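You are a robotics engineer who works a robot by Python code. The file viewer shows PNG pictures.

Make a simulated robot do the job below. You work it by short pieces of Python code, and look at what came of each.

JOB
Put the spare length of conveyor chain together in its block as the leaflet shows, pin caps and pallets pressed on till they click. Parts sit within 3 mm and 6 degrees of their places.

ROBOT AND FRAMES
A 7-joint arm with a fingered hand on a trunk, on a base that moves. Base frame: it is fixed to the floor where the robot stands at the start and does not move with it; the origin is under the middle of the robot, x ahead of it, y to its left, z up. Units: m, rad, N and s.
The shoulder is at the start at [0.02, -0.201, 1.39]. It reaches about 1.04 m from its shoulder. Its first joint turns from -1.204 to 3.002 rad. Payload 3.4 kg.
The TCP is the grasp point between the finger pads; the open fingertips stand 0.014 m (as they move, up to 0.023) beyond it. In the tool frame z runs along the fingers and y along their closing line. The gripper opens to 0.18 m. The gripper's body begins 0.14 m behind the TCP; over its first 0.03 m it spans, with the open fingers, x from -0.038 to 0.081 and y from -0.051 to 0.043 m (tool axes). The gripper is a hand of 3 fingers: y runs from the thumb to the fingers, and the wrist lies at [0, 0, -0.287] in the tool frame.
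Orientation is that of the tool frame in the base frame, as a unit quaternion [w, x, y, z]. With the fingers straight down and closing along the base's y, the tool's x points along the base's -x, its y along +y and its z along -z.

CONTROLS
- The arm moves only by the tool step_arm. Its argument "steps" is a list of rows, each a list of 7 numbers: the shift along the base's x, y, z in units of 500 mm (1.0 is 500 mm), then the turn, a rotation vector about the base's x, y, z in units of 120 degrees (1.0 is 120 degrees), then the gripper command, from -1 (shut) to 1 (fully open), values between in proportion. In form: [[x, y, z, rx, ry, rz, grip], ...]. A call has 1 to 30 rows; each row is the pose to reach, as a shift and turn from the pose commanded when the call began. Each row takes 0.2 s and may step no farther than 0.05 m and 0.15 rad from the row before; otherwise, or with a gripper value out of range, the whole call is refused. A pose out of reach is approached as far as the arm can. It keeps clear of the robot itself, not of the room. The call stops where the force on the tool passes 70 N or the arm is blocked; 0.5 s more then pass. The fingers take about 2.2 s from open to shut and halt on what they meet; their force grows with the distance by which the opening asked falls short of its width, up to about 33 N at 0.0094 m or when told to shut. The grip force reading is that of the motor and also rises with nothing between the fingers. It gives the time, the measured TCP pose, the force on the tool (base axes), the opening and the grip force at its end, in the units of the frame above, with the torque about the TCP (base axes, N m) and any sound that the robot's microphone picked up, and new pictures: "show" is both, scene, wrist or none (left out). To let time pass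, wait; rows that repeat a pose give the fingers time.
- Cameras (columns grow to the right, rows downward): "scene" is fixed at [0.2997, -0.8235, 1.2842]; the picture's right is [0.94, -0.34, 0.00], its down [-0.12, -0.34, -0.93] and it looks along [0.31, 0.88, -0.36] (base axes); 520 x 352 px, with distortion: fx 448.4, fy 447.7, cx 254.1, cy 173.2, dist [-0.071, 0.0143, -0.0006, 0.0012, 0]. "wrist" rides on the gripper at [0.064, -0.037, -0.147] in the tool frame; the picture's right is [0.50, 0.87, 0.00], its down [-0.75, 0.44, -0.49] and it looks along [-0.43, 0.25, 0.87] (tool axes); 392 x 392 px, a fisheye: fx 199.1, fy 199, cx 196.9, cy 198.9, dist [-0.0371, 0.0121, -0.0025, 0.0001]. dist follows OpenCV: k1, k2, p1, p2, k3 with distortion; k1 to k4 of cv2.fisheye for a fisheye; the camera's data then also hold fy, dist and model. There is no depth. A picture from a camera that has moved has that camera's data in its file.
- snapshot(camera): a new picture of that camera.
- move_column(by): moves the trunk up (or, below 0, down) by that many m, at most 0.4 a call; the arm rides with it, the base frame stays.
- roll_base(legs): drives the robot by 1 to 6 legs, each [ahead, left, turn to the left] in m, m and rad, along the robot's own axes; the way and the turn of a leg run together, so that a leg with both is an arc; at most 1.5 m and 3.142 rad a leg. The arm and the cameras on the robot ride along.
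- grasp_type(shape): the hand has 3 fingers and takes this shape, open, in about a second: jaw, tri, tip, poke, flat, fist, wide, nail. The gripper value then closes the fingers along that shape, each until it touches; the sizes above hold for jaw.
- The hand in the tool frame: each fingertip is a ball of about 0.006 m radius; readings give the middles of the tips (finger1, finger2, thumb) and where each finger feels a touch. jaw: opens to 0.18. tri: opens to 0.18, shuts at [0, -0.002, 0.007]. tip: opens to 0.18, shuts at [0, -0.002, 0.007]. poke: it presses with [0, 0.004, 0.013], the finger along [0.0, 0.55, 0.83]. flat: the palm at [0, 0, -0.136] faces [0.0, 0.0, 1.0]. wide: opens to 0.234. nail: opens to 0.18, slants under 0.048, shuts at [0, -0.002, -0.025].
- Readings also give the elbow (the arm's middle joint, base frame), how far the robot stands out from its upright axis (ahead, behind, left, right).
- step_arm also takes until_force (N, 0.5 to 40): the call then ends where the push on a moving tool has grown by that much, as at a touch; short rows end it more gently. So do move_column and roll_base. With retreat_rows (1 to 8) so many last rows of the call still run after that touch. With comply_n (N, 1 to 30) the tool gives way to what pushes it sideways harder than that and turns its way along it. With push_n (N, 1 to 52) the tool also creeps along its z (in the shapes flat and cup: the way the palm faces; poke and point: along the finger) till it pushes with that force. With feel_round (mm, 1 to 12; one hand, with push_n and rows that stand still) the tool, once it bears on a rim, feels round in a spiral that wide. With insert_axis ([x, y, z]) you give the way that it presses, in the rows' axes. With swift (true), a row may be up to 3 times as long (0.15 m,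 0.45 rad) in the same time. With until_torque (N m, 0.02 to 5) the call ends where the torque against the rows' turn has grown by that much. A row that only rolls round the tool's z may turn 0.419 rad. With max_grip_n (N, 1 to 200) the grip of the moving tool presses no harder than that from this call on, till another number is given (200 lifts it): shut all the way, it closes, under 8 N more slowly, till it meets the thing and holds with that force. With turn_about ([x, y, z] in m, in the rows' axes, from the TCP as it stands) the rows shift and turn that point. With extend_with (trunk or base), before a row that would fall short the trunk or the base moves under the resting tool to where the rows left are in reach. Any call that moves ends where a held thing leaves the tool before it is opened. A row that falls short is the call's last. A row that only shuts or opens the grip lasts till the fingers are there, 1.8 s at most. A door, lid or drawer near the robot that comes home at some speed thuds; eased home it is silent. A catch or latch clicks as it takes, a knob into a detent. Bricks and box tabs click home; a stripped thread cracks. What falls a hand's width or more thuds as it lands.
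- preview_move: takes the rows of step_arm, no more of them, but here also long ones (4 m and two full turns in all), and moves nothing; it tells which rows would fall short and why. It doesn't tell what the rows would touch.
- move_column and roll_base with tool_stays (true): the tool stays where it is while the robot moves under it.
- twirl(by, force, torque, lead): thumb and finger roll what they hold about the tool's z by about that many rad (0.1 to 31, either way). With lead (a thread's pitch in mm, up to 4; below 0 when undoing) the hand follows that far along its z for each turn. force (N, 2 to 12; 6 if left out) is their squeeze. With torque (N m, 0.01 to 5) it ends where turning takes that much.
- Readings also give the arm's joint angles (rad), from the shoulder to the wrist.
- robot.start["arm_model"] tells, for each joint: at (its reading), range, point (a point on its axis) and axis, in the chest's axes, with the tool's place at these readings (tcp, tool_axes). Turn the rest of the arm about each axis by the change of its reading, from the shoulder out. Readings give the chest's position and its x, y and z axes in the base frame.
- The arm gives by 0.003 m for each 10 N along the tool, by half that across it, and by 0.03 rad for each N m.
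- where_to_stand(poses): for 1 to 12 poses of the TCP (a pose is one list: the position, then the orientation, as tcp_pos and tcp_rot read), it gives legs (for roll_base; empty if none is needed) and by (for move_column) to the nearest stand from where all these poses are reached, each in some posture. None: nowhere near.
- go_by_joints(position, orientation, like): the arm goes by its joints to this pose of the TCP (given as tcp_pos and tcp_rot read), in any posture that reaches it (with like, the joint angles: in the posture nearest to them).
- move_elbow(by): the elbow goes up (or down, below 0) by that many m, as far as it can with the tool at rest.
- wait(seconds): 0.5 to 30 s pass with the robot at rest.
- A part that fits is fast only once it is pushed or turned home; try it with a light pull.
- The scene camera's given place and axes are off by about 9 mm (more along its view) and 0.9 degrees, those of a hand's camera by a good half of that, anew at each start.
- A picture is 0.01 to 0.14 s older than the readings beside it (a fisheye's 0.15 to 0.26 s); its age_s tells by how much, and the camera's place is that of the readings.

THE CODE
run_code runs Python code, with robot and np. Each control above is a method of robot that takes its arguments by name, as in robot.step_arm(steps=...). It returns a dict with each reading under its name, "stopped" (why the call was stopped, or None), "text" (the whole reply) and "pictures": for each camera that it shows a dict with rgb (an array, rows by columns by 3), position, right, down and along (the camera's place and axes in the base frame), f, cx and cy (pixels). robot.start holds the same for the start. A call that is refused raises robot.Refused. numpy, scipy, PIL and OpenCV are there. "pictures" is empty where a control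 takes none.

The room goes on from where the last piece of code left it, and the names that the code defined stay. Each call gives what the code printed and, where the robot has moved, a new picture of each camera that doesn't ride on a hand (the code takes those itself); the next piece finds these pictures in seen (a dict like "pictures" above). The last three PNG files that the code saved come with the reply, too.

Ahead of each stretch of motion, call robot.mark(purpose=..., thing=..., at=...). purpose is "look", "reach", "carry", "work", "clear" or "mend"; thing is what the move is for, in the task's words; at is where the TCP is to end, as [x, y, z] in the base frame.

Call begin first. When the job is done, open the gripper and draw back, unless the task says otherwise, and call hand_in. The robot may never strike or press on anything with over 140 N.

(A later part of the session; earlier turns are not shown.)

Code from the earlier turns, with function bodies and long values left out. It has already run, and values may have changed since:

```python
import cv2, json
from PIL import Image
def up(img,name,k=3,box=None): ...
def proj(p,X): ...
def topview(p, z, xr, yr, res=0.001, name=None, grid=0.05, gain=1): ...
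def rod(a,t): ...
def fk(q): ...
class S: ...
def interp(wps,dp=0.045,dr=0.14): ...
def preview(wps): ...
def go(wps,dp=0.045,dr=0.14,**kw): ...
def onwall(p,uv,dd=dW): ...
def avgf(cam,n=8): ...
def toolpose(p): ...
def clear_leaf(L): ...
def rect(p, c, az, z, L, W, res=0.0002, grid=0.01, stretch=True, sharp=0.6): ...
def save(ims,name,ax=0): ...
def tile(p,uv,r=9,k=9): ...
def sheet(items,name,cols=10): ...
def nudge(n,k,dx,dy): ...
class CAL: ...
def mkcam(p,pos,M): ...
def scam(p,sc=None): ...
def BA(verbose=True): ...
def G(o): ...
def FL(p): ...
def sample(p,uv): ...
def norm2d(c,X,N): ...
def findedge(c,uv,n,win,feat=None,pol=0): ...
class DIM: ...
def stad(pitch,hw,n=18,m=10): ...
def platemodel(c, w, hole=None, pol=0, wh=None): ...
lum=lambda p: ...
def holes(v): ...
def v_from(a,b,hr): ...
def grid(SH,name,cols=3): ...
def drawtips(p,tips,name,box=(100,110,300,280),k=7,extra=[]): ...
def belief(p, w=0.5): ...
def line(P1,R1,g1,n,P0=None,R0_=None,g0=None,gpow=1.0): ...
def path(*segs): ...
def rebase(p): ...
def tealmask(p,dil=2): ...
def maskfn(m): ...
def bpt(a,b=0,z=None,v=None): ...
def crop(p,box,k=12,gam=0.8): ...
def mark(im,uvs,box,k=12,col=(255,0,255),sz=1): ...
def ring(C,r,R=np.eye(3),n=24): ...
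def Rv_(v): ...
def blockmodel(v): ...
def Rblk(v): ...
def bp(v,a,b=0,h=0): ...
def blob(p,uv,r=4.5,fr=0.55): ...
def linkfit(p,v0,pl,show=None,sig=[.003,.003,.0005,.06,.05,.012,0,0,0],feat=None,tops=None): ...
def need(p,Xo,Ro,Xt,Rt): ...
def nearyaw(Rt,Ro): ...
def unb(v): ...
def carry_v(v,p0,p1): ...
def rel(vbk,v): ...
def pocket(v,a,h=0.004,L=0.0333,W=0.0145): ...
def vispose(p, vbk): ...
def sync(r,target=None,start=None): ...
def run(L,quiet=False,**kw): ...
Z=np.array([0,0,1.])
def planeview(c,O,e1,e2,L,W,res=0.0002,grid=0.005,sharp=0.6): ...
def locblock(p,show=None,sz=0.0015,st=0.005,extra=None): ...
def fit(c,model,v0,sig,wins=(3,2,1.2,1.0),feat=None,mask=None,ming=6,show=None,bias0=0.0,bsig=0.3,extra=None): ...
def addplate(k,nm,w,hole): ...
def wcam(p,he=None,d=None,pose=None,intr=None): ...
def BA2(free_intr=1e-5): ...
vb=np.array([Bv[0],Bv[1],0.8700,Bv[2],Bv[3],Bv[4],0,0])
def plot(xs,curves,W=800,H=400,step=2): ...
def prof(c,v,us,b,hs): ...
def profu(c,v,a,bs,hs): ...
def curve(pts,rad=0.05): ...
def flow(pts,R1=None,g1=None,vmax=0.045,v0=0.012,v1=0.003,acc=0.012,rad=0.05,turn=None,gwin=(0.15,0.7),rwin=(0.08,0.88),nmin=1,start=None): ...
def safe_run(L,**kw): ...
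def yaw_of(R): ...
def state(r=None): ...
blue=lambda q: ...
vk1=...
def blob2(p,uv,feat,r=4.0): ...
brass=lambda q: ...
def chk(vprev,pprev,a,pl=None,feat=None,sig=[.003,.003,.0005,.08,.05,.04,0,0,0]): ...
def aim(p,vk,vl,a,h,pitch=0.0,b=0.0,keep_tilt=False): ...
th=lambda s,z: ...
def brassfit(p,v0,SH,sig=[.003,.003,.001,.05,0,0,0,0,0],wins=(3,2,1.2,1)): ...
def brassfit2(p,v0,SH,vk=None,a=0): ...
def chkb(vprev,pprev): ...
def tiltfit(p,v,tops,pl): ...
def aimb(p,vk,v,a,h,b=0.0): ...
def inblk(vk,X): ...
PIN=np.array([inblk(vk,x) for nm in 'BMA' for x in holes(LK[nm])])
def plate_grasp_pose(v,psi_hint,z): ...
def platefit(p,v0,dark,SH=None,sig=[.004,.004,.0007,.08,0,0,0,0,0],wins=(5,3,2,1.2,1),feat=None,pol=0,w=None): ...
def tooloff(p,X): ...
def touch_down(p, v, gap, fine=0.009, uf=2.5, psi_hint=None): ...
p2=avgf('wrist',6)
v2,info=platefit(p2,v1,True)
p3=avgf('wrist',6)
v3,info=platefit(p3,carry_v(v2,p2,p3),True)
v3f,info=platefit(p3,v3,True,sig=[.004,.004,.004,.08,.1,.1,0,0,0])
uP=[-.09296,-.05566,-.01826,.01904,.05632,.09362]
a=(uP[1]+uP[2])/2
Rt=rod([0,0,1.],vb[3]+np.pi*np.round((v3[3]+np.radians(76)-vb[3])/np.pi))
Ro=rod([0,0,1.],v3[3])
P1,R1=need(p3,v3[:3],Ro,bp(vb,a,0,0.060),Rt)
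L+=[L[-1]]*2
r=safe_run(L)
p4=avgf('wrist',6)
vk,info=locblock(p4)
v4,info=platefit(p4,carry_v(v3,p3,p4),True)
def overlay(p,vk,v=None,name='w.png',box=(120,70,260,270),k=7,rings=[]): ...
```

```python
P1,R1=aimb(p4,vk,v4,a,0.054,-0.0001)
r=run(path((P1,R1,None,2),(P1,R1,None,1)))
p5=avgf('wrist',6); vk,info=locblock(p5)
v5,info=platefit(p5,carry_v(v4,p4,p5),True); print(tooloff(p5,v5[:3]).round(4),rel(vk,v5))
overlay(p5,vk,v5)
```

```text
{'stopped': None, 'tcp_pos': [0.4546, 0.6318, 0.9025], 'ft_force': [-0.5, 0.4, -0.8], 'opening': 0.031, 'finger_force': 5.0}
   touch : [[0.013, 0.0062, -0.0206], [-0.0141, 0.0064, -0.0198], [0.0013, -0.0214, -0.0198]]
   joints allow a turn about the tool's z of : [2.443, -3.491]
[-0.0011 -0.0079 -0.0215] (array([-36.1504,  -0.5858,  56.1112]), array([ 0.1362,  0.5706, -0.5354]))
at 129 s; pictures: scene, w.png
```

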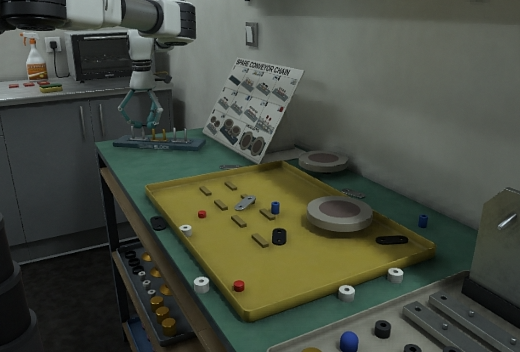

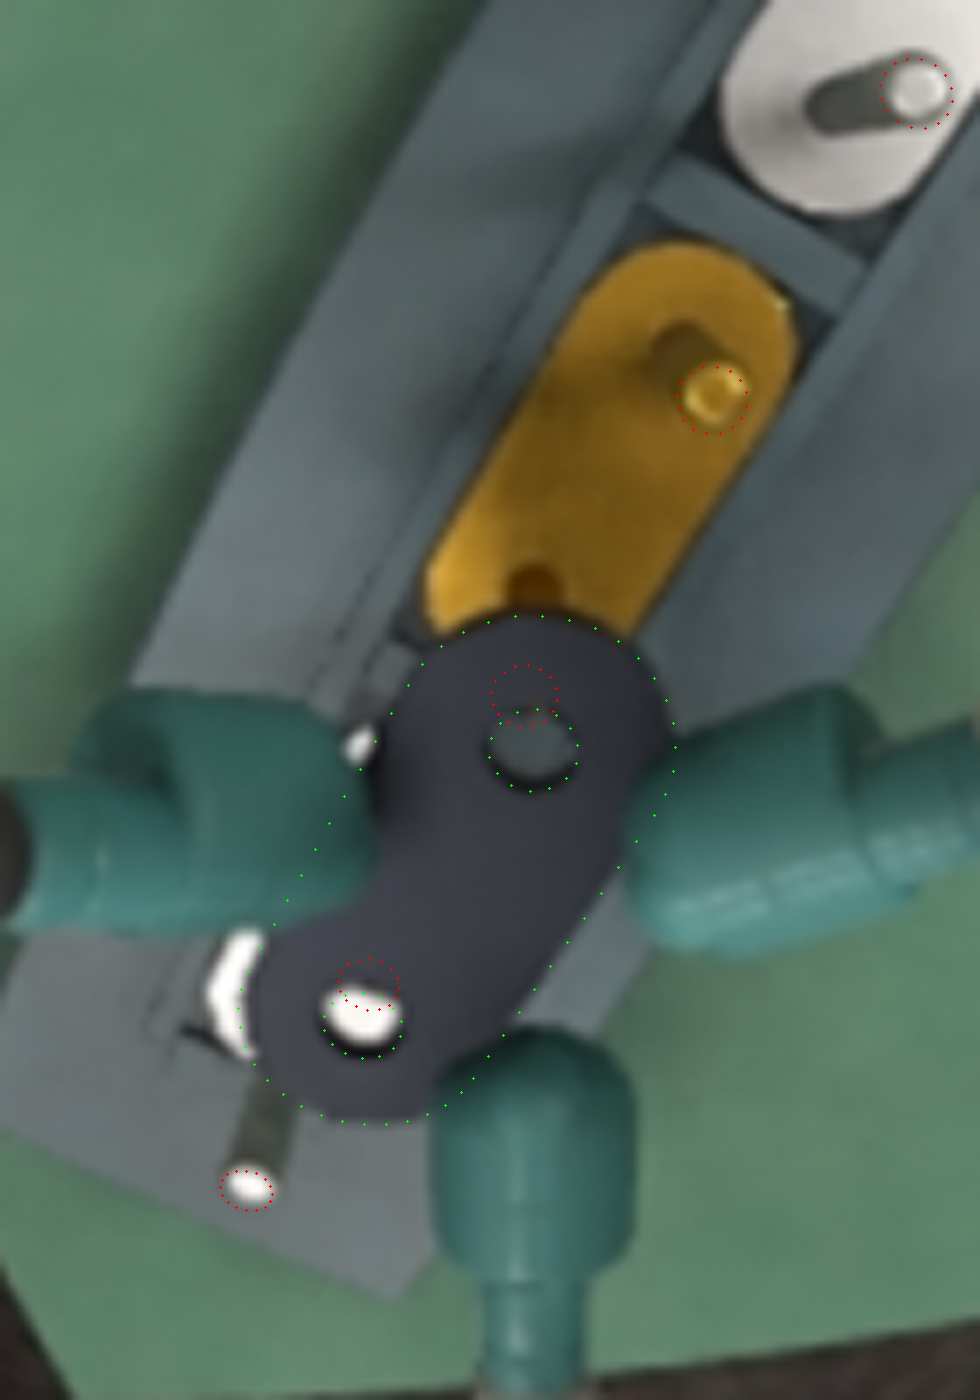

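```python
P1,R1=aimb(p5,vk,v5,a,0.0561,-0.0001)
d=(P1-S.P)*0.7; d[2]=0
r=run(path((S.P+d-Z*0.001,R1,None,1),(S.P+d-Z*0.008,R1,None,4)),until_force=2)
p6=avgf('wrist',6); vk,info=locblock(p6)
v6,info=platefit(p6,carry_v(v5,p5,p6),True); print(tooloff(p6,v6[:3]).round(4),rel(vk,v6))
overlay(p6,vk,v6)
```

```text
{'stopped': None, 'tcp_pos': [0.4541, 0.632, 0.8932], 'ft_force': [-0.6, 0.3, 0.0], 'opening': 0.031, 'finger_force': 5.2}
   touch : [[0.0137, 0.006, -0.0203], [-0.0142, 0.006, -0.0203], [0.0008, -0.0219, -0.0182]]
   joints allow a turn about the tool's z of : [2.443, -3.491]
[-0.0011 -0.0079 -0.0216] (array([-37.266 ,  -0.1223,  47.6677]), array([0.0648, 0.3876, 0.6071]))
at 131 s; pictures: scene, w.png
```

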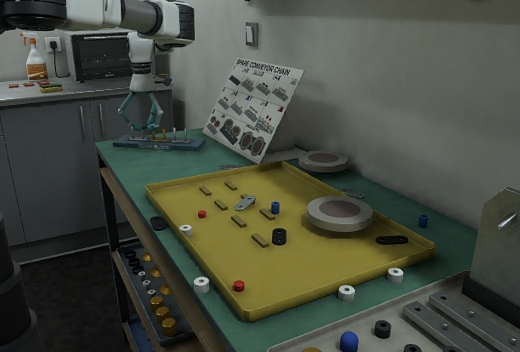

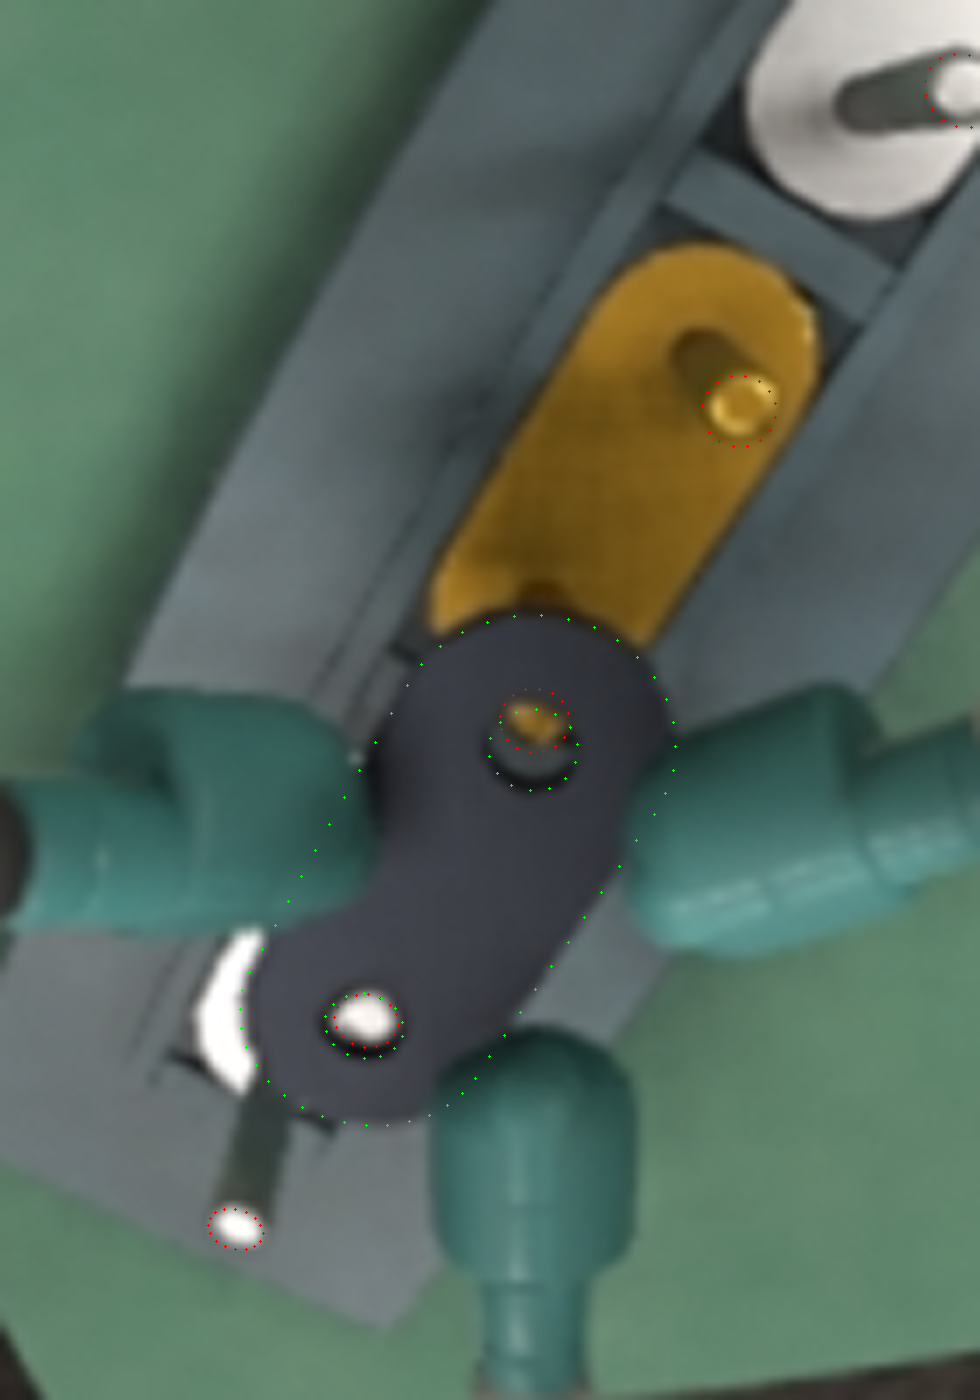

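```python
P0=S.P.copy()
r=run(path((P0-Z*0.010,S.R,None,4),(P0-Z*0.034,S.R,None,5),(P0-Z*0.042,S.R,None,4)),until_force=3)
p7=avgf('wrist',6); vk,info=locblock(p7)
v7,info=platefit(p7,carry_v(v6,p6,p7),True); print(tooloff(p7,v7[:3]).round(4),rel(vk,v7))
overlay(p7,vk,v7)
```

```text
{'stopped': "stopped in row 13: the force on the tool changed by as much as was asked; the commanded pose now lies on the row's line, as far along as the tool got", 'tcp_pos': [0.454, 0.6323, 0.8572], 'ft_force': [-0.5, -0.2, -0.6], 'opening': 0.0311, 'finger_force': 5.1}
   touch : [[0.0128, 0.0062, -0.0217], [-0.0142, 0.006, -0.0201], [-0.0001, -0.0223, -0.0195]]
   joints allow a turn about the tool's z of : [2.443, -3.491]
   stopped in row 13 : the force on the tool changed by as much as was asked; the commanded pose now lies on the row's line, as far along as the tool got
[-0.001  -0.0077 -0.0215] (array([-36.8408,   0.3814,   8.8869]), array([0.2763, 0.1693, 0.6887]))
at 134 s; pictures: scene, w.png
```

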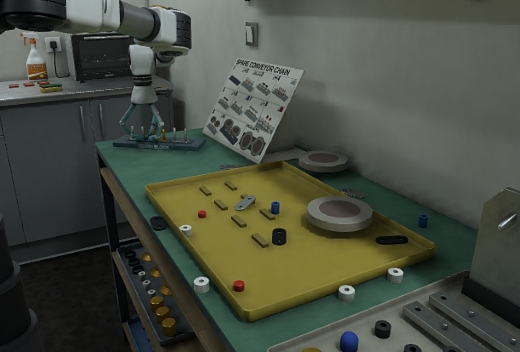

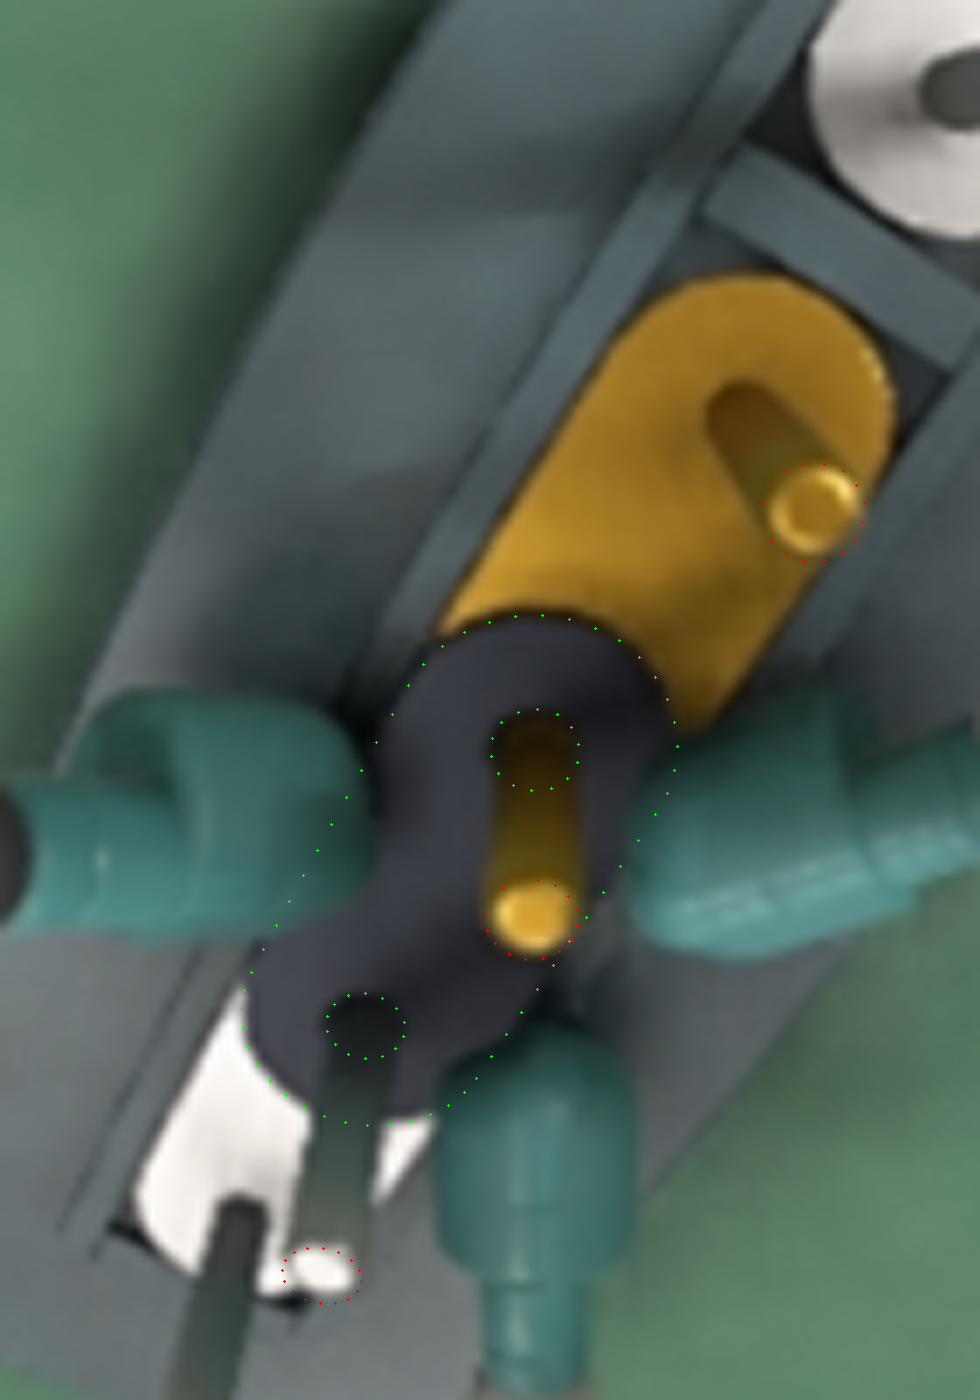

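```python
ps=avgf('scene',10); cs=scam(ps)
topview(cs,0.858,(0.33,0.97),(-0.42,0.30),res=0.0006,name='t.png',gain=1.5)
```

```text
at 134 s; pictures: t.png
```

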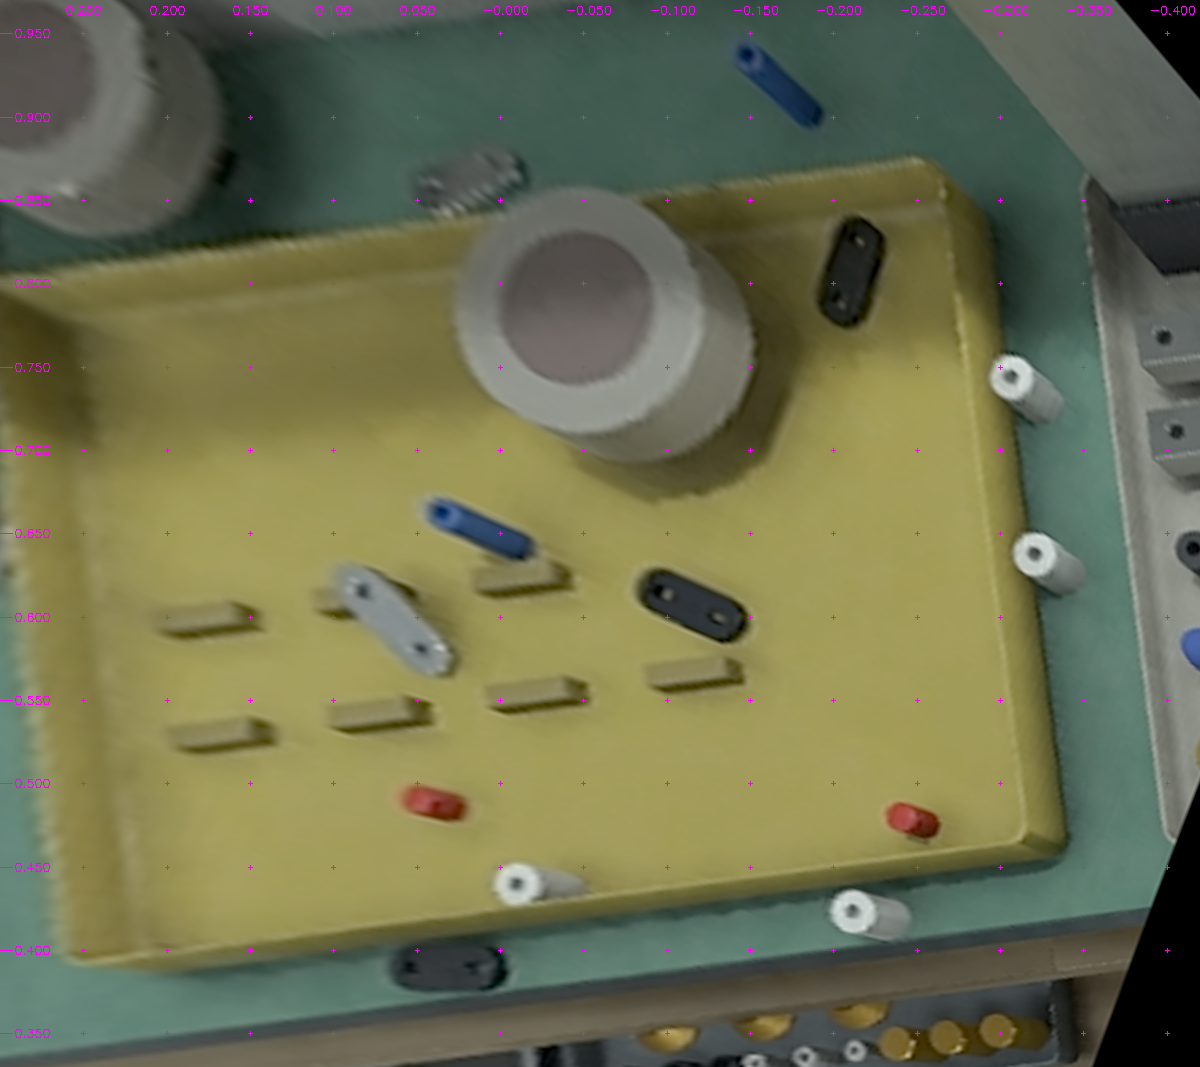

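```python
robot.mark(purpose='clear',thing='black inner plate',at=(S.P+Z*0.06).round(3).tolist())
r=run([(S.P,S.R,G(0.046))])
print(r['fingertips'])
vk1=np.array(vk1); print(vk1.round(4))
Pg,Rg=plate_grasp_pose(vk1,np.radians(245),0.868); print(Pg,np.degrees(yaw_of(Rg)))
robot.mark(purpose='reach',thing='black inner plate',at=Pg.round(3).tolist())
L=path((S.P+Z*0.012,S.R,None,1),(S.P+Z*0.05,S.R,None,2))
L+=flow([S.P+Z*0.10,np.r_[Pg[:2]+[-0.01,0.06],0.94],Pg+Z*0.03,Pg],Rg,vmax=0.048,v0=0.025,start=L[-1]); L+=[L[-1]]*2
print(len(L)); r=safe_run(L)
p=avgf('wrist',6); v,info=platefit(p,vk1,True); print(v.round(4),tooloff(p,v[:3]).round(4))
overlay(p,None,v,box=(100,90,300,290),k=6)
```

```text
{'stopped': None, 'tcp_pos': [0.454, 0.6325, 0.8575], 'ft_force': [0.8, 0.8, -0.2], 'opening': 0.0452, 'finger_force': 0.1}
   mean force : [-0.14, -0.12, -0.2]
   joints allow a turn about the tool's z of : [2.443, -3.491]
[[0.0256, 0.015, -0.025], [-0.0242, 0.0148, -0.0244], [0.0, -0.0286, -0.0233]]
[ 0.6061 -0.117   0.8598 -1.9955  0.      0.      0.0373  0.0138  0.0043]
[ 0.6112 -0.119   0.868 ] -114.33170297415407
27
{'stopped': None, 'tcp_pos': [0.607, -0.1175, 0.8677], 'ft_force': [-0.5, 0.2, -0.4], 'opening': 0.045, 'finger_force': 0.1}
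   mean force : [0.02, -0.08, -0.01]
   joints allow a turn about the tool's z of : [5.061, -0.873]
[ 0.6108 -0.1185  0.8598 -1.9928  0.      0.      0.0373  0.0138  0.0043] [0.0024 0.0002 0.0086]
at 141 s; pictures: scene, w.png
```

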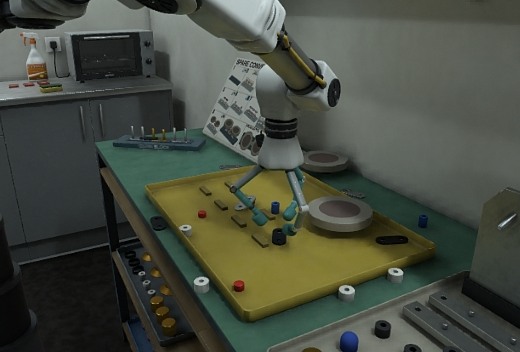

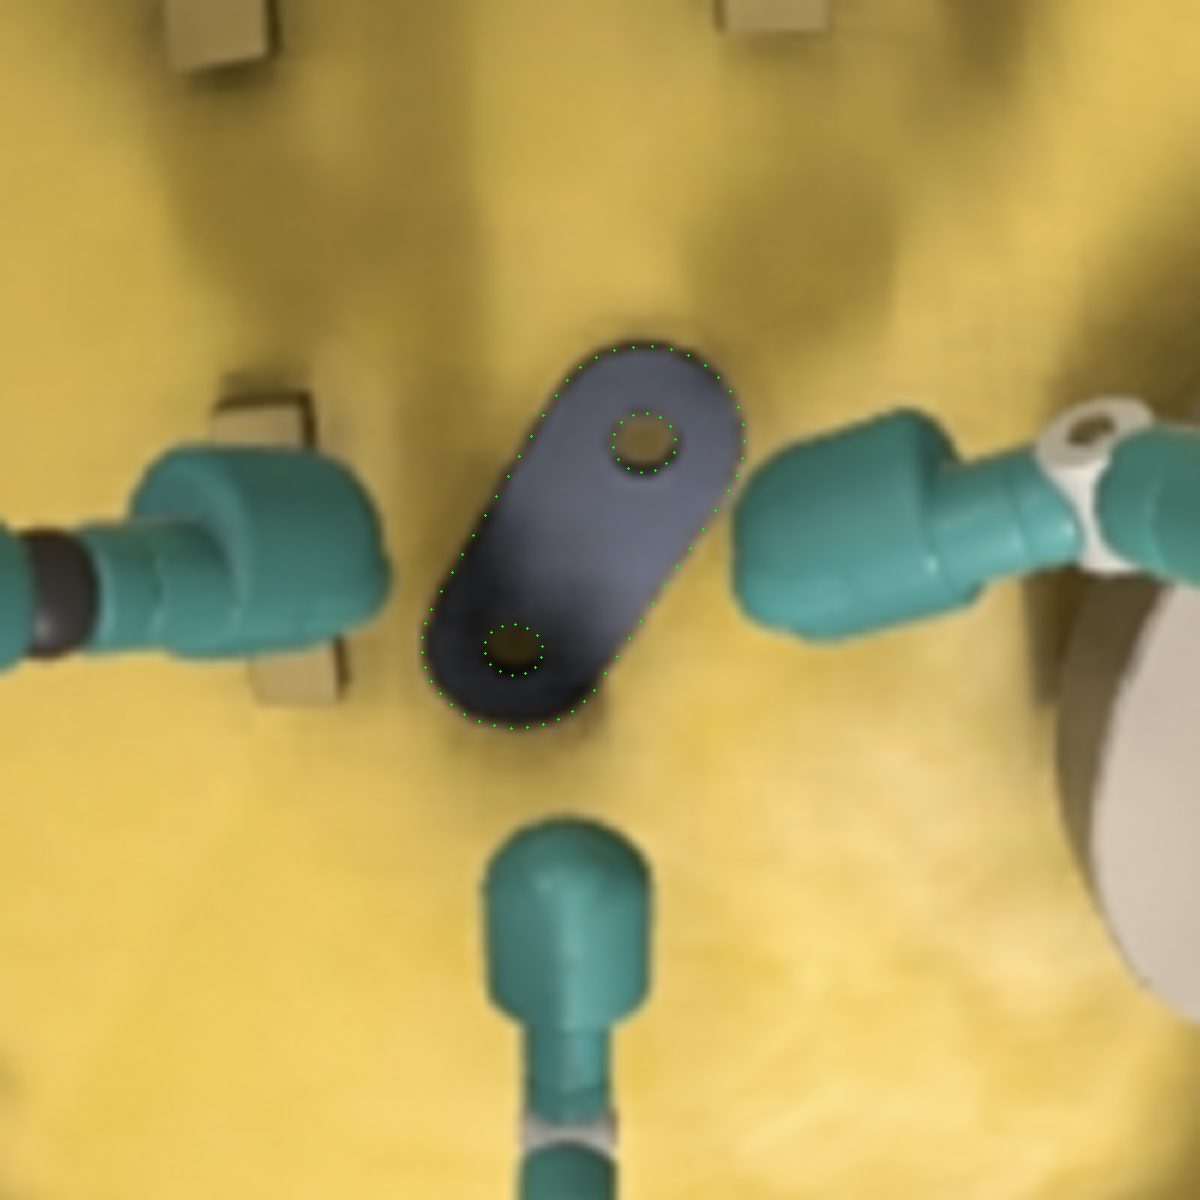

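```python
S.P=S.P+np.array([-0.0028,0.001,-0.0005])
YOFF=0.0072
def nail_pre(p,v,dark,above=0.007,xoff=0.0,psi_hint=None):
    P,R=toolpose(p); Pg,Rg=plate_grasp_pose(v,yaw_of(R) if psi_hint is None else psi_hint,0); Pg=Pg-Rg[:,0]*xoff; d=Pg-P; d[2]=0
    gap=tooloff(p,v[:3])[2]+0.0226-above
    P1=S.P+d-Z*gap
    r=run(path((S.P+d-Z*gap*0.55,Rg,None,2),(P1,Rg,None,2)),quiet=True)
    q=avgf('wrist',6); w,info=platefit(q,v,dark); print('pre',tooloff(q,w[:3]).round(4),np.degrees((w[3]-yaw_of(toolpose(q)[1])+np.pi/2)%np.pi-np.pi/2).round(1))
    return q,w
def nail_touch(p,v,dark,xoff=0.0,uf=2.5,extra=0.005):
    P,R=toolpose(p); Pg,Rg=plate_grasp_pose(v,yaw_of(R),0); Pg=Pg-Rg[:,0]*xoff; d=Pg-P; d[2]=0
    if np.linalg.norm(d)<0.0007: d*=0
    gap=tooloff(p,v[:3])[2]+0.0226
    r=run(path((S.P+d-Z*0.0015,Rg,None,1),(S.P+d-Z*(gap+extra),Rg,None,int((gap+extra)/0.002))),until_force=uf)
    q=avgf('wrist',6); w,info=platefit(q,v,dark); print('touch',tooloff(q,w[:3]).round(4),r['fingertips'])
    return q,w
p1,v1=nail_pre(p,v,True)
o=tooloff(p1,v1[:3])
if abs(o[1]+YOFF)<0.003 and abs(o[0])<0.004:
    p2,v2=nail_touch(p1,v1,True); overlay(p2,None,v2,box=(100,90,300,290),k=6)
else: overlay(p1,None,v1,box=(100,90,300,290),k=6)
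```

```text
pre [-0.0012 -0.0087 -0.0147] -0.8
{'stopped': "stopped in row 6: the force on the tool changed by as much as was asked; the commanded pose now lies on the row's line, as far along as the tool got", 'tcp_pos': [0.6152, -0.1184, 0.837], 'ft_force': [0.6, -0.6, 1.0], 'opening': 0.0458, 'finger_force': 0.0}
   touch : [None, None, [-0.0014, -0.0285, -0.0179]]
   joints allow a turn about the tool's z of : [5.061, -0.873]
   stopped in row 6 : the force on the tool changed by as much as was asked; the commanded pose now lies on the row's line, as far along as the tool got
touch [-0.0009 -0.008  -0.0229] [[0.0256, 0.015, -0.025], [-0.0242, 0.0148, -0.0244], [0.0003, -0.0285, -0.0254]]
at 144 s; pictures: scene, w.png
```

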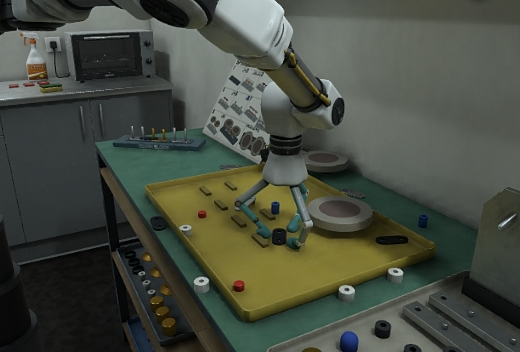

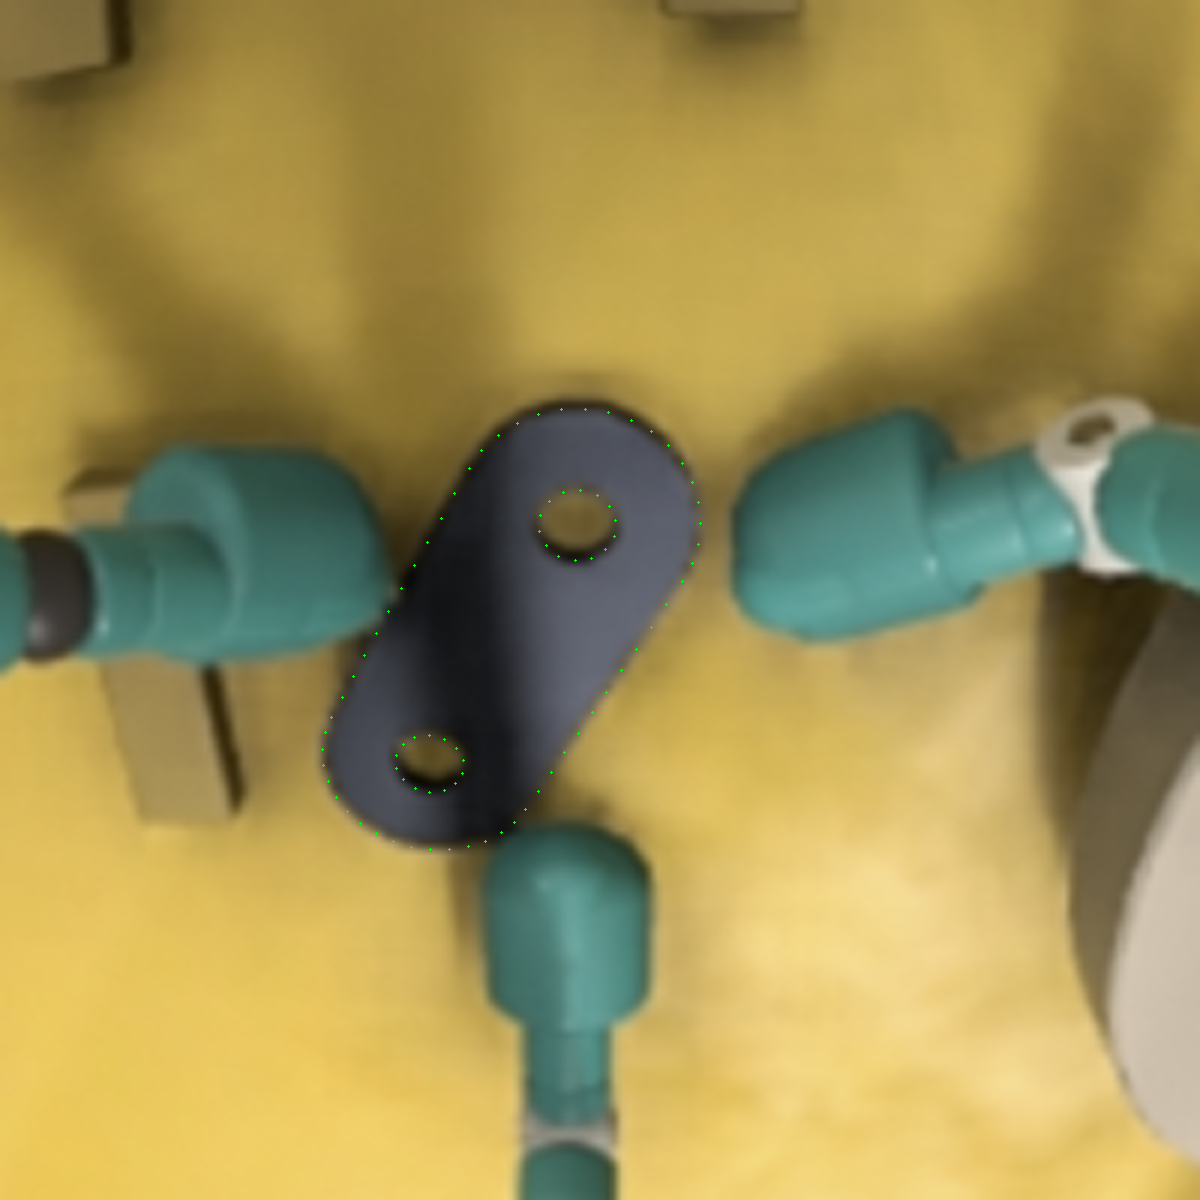

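```python
def nail_shut(p,v,dark,name,lift=0.024):
    r=run([(S.P,S.R,-1.0)]*2,push_n=3,max_grip_n=5)
    if not (0.028<r['opening']<0.036):
        q=avgf('wrist',6); overlay(q,None,None,box=(100,90,300,290),k=6); print('odd opening'); return q,v,False
    robot.mark(purpose='carry',thing=name,at=(S.P+Z*lift).round(3).tolist())
    r=run(path((S.P+Z*lift,S.R,None,int(round(lift/0.008)))))
    q=avgf('wrist',6); w,info=platefit(q,carry_v(v,p,q),dark); print('held',tooloff(q,w[:3]).round(4),r['fingertips'])
    overlay(q,None,w,box=(100,90,300,290),k=6)
    return q,w,True
p3,v3,ok=nail_shut(p2,v2,True,'black inner plate')
```

```text
{'stopped': None, 'tcp_pos': [0.6154, -0.1196, 0.8377], 'ft_force': [0.5, -0.6, 2.9], 'opening': 0.033, 'finger_force': 5.3}
   mean force : [0.46, -0.69, 2.7]
   touch : [[0.0147, 0.0071, -0.0194], [-0.0148, 0.0073, -0.0199], [0.0004, -0.0208, -0.0196]]
   joints allow a turn about the tool's z of : [5.061, -0.873]
{'stopped': None, 'tcp_pos': [0.6154, -0.1196, 0.8589], 'ft_force': [-0.9, -0.1, -0.4], 'opening': 0.0325, 'finger_force': 4.9}
   touch : [[0.0151, 0.0054, -0.0203], [-0.0152, 0.0064, -0.0202], [-0.0001, -0.0217, -0.0192]]
   joints allow a turn about the tool's z of : [5.061, -0.873]
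held [-0.0003 -0.0078 -0.0222] [[0.0161, 0.0109, -0.0262], [-0.017, 0.0112, -0.0266], [0.0005, -0.0225, -0.0258]]
at 147 s; pictures: scene, w.png
```

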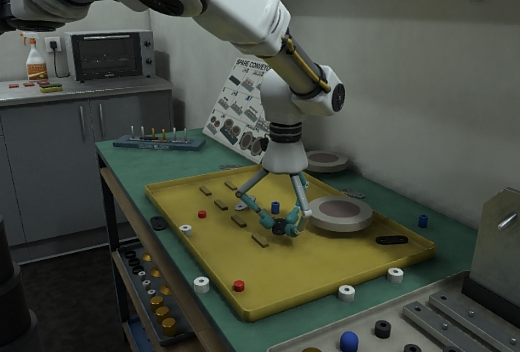

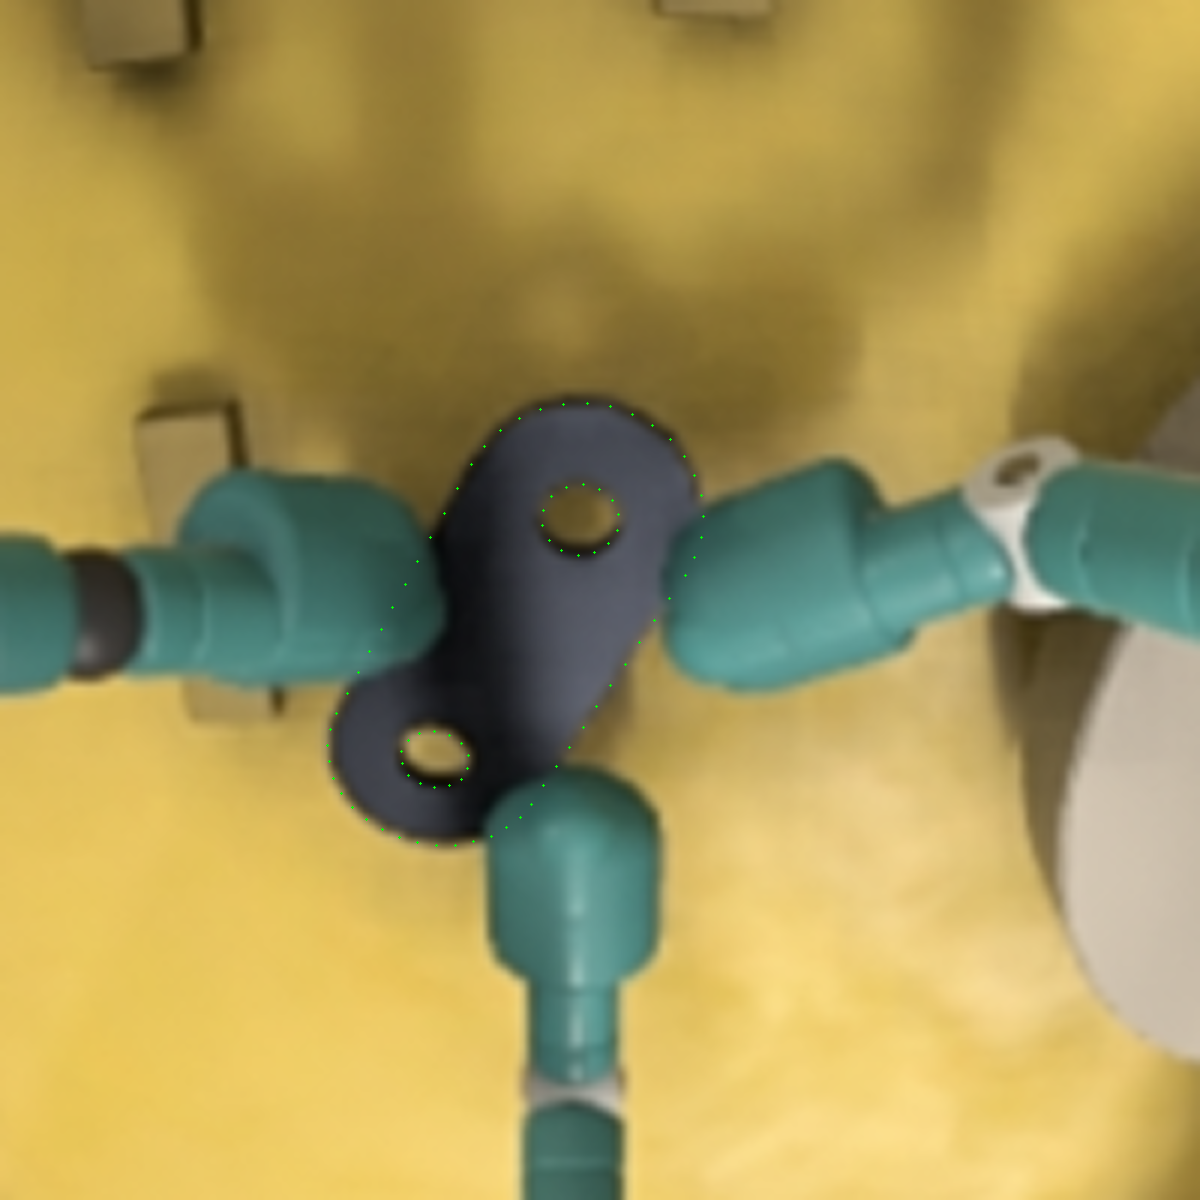

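```python
PICS={'k1':p3,'k1h':p}
up(p['rgb'],'full.png',3)
def carry_plate(p,v,i,psi,name,dark,via,h=0.059,vmax=0.04):
    a=(PIN[i,0]+PIN[i+1,0])/2; b=(PIN[i,1]+PIN[i+1,1])/2
    P,R=toolpose(p); dy=psi-yaw_of(R); dy=(dy+np.pi)%(2*np.pi)-np.pi if abs(dy)>4.5 else dy
    yt=vb[3]+np.pi*np.round((v[3]+dy-vb[3])/np.pi)
    P1,R1=need(p,v[:3],rod([0,0,1.],v[3]),bp(vb,a,b,h),rod([0,0,1.],yt))
    P1=S.P+(P1-S.P); print(P1.round(4),np.degrees(yaw_of(R1)).round(1),'turn',np.degrees(yt-v[3]).round(1))
    robot.mark(purpose='carry',thing=name,at=P1.round(3).tolist())
    pts=list(via); dirn=P1-pts[-1]; dirn[2]=0; dirn/=np.linalg.norm(dirn)
    L=flow(pts+[P1-dirn*0.035+Z*0.022,P1],R1,vmax=vmax,turn=yt-v[3]); L+=[L[-1]]*2
    r=safe_run(L)
    if r is None: return None
    return look_plate(p,v,dark,i)
def look_plate(p,v,dark,i):
    q=avgf('wrist',6); vk,info=locblock(q)
    w,info=platefit(q,carry_v(v,p,q),dark); e,rot=rel(vk,w); a=(PIN[i,0]+PIN[i+1,0])/2; b=(PIN[i,1]+PIN[i+1,1])/2
    print('in hand',tooloff(q,w[:3]).round(4),'err u,v',(e[:2]-[a*1000,b*1000]).round(2),'h',e[2].round(1),'rot',rot.round(2))
    overlay(q,vk,w); return q,vk,w
psi0=yaw_of(toolpose(p3)[1])%(2*np.pi)
res=carry_plate(p3,v3,3,yaw_of(toolpose(p3)[1])-(psi0-np.radians(148.3)),'black inner plate',True,[S.P+np.array([-0.005,0.03,0.075])])
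```

```text
[0.5185 0.5944 0.9065] 147.7 turn -97.7
{'stopped': None, 'tcp_pos': [0.52, 0.5936, 0.9049], 'ft_force': [0.2, -0.2, 0.3], 'opening': 0.0312, 'finger_force': 4.6}
   mean force : [0.16, -0.05, -0.38]
   touch : [[0.0133, 0.0061, -0.0194], [-0.0149, 0.0061, -0.0182], [-0.0004, -0.0218, -0.0197]]
   joints allow a turn about the tool's z of : [2.443, -3.491]
in hand [-0.0005 -0.0076 -0.0211] err u,v [0.91 2.42] h 57.6 rot [-0.19 -0.29 -0.34]
at 153 s; pictures: scene, full.png, w.png
```

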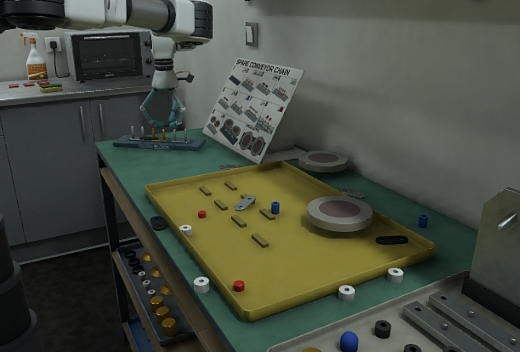

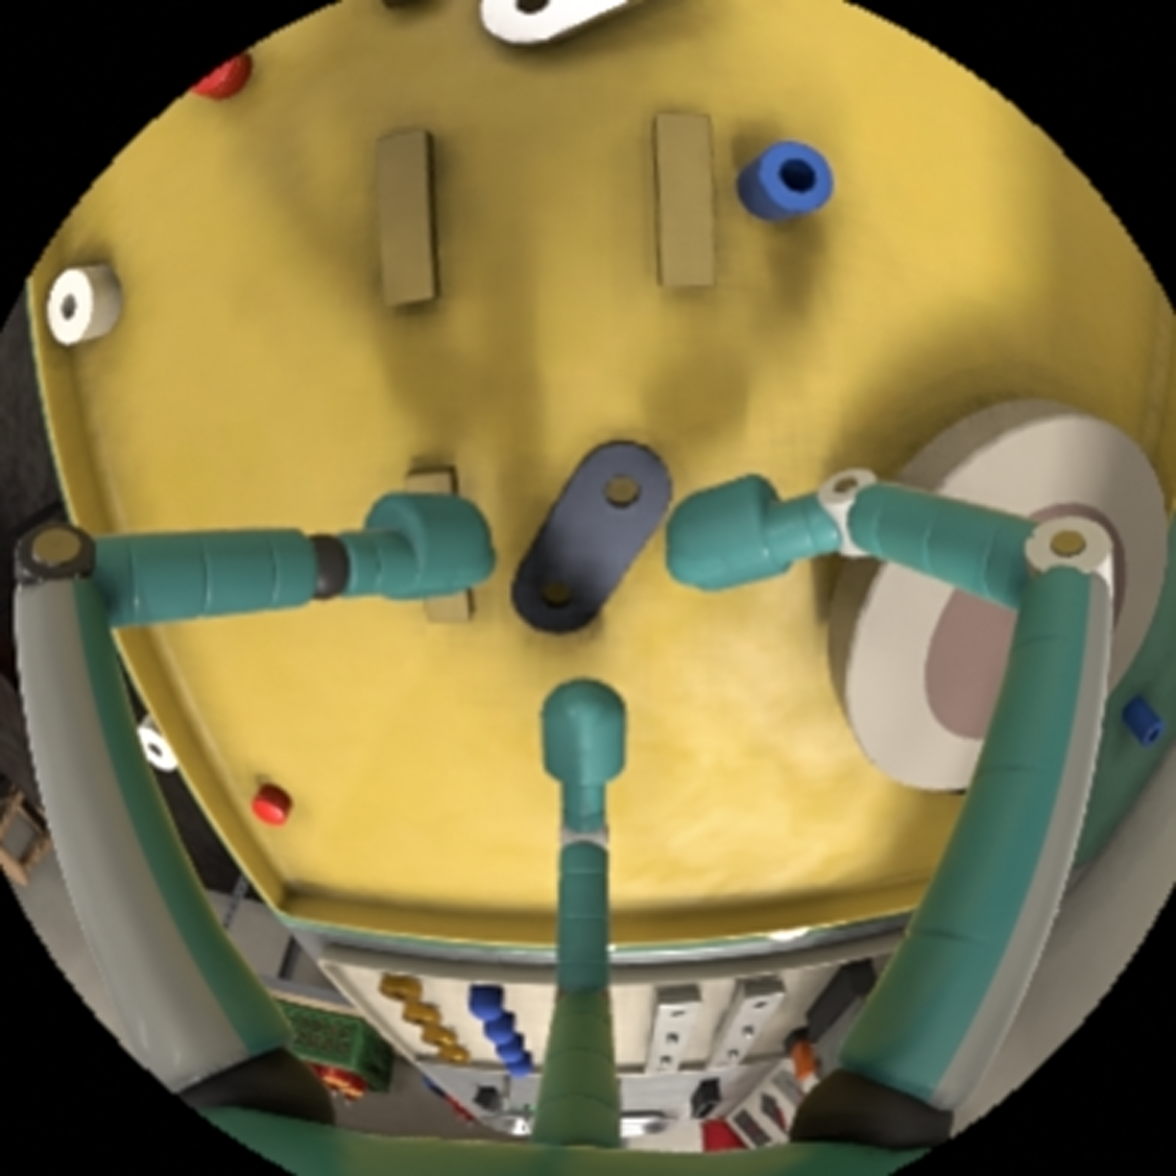

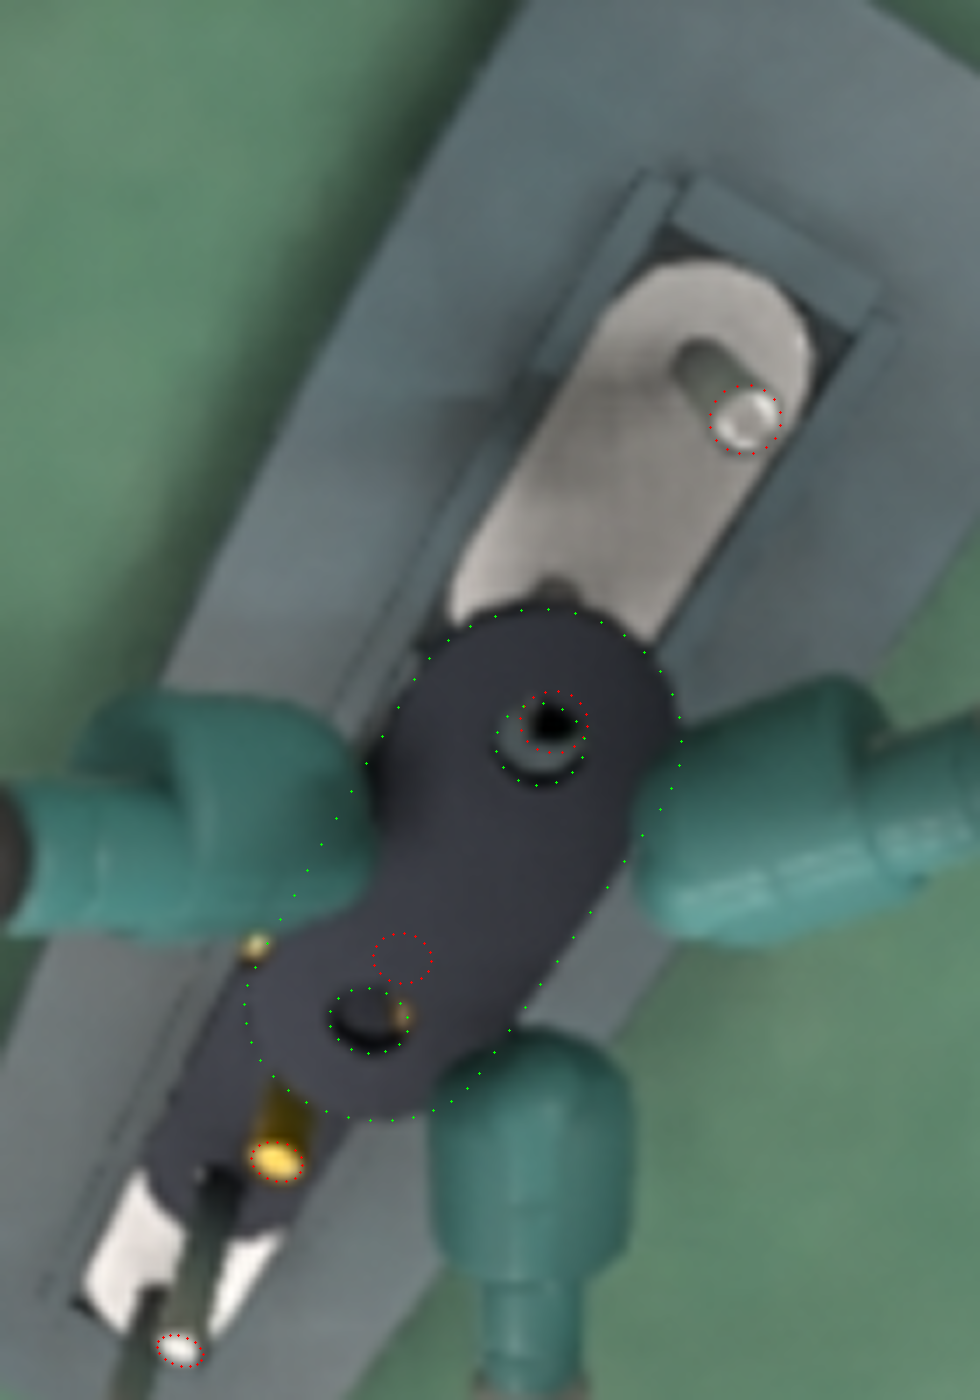

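```python
def plate_err(vk,v,i):
    e,rot=rel(vk,v); return e[:2]-np.array([(PIN[i,0]+PIN[i+1,0])/2,(PIN[i,1]+PIN[i+1,1])/2])*1000,e[2],rot[2]
def plate_align(p,vk,v,i,dark,h=0.0545,gain=1.0):
    a=(PIN[i,0]+PIN[i+1,0])/2; b=(PIN[i,1]+PIN[i+1,1])/2
    P1,R1=aimb(p,vk,v,a,h,b); P1[:2]=S.P[:2]+(P1-S.P)[:2]*gain
    r=run(path((P1,R1,None,1),(P1,R1,None,2)),quiet=True)
    return look_plate(p,v,dark,i)
def plate_enter(p,vk,v,i,dark,h=0.0475,gain=0.7):
    a=(PIN[i,0]+PIN[i+1,0])/2; b=(PIN[i,1]+PIN[i+1,1])/2
    P1,R1=aimb(p,vk,v,a,h,b); d=P1-S.P; dz=d[2]; d[2]=0; d*=gain
    if abs(plate_err(vk,v,i)[2])<0.6: R1=S.R
    r=run(path((S.P+d-Z*0.001,R1,None,1),(S.P+d+Z*dz,R1,None,max(2,int(round(-dz/0.002))))),until_force=2)
    return look_plate(p,v,dark,i)
p4,vk,v4=res
p5,vk,v5=plate_align(p4,vk,v4,3,True)
e,h,ry=plate_err(vk,v5,3)
if np.linalg.norm(e)<1.3: p5,vk,v5=plate_enter(p5,vk,v5,3,True)
```

```text
in hand [-0.0005 -0.0075 -0.0209] err u,v [ 0.76 -0.45] h 55.0 rot [-0.16 -0.24 -0.24]
{'stopped': None, 'tcp_pos': [0.5183, 0.591, 0.895], 'ft_force': [-0.7, 0.2, 0.0], 'opening': 0.0312, 'finger_force': 5.0}
   touch : [[0.015, 0.0063, -0.0197], [-0.0149, 0.0063, -0.02], [0.0002, -0.0221, -0.0193]]
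   joints allow a turn about the tool's z of : [2.443, -3.491]
in hand [-0.0004 -0.0075 -0.0208] err u,v [ 0.28 -1.01] h 47.9 rot [-0.19 -0.24 -0.26]
at 155 s; pictures: scene, w.png
```

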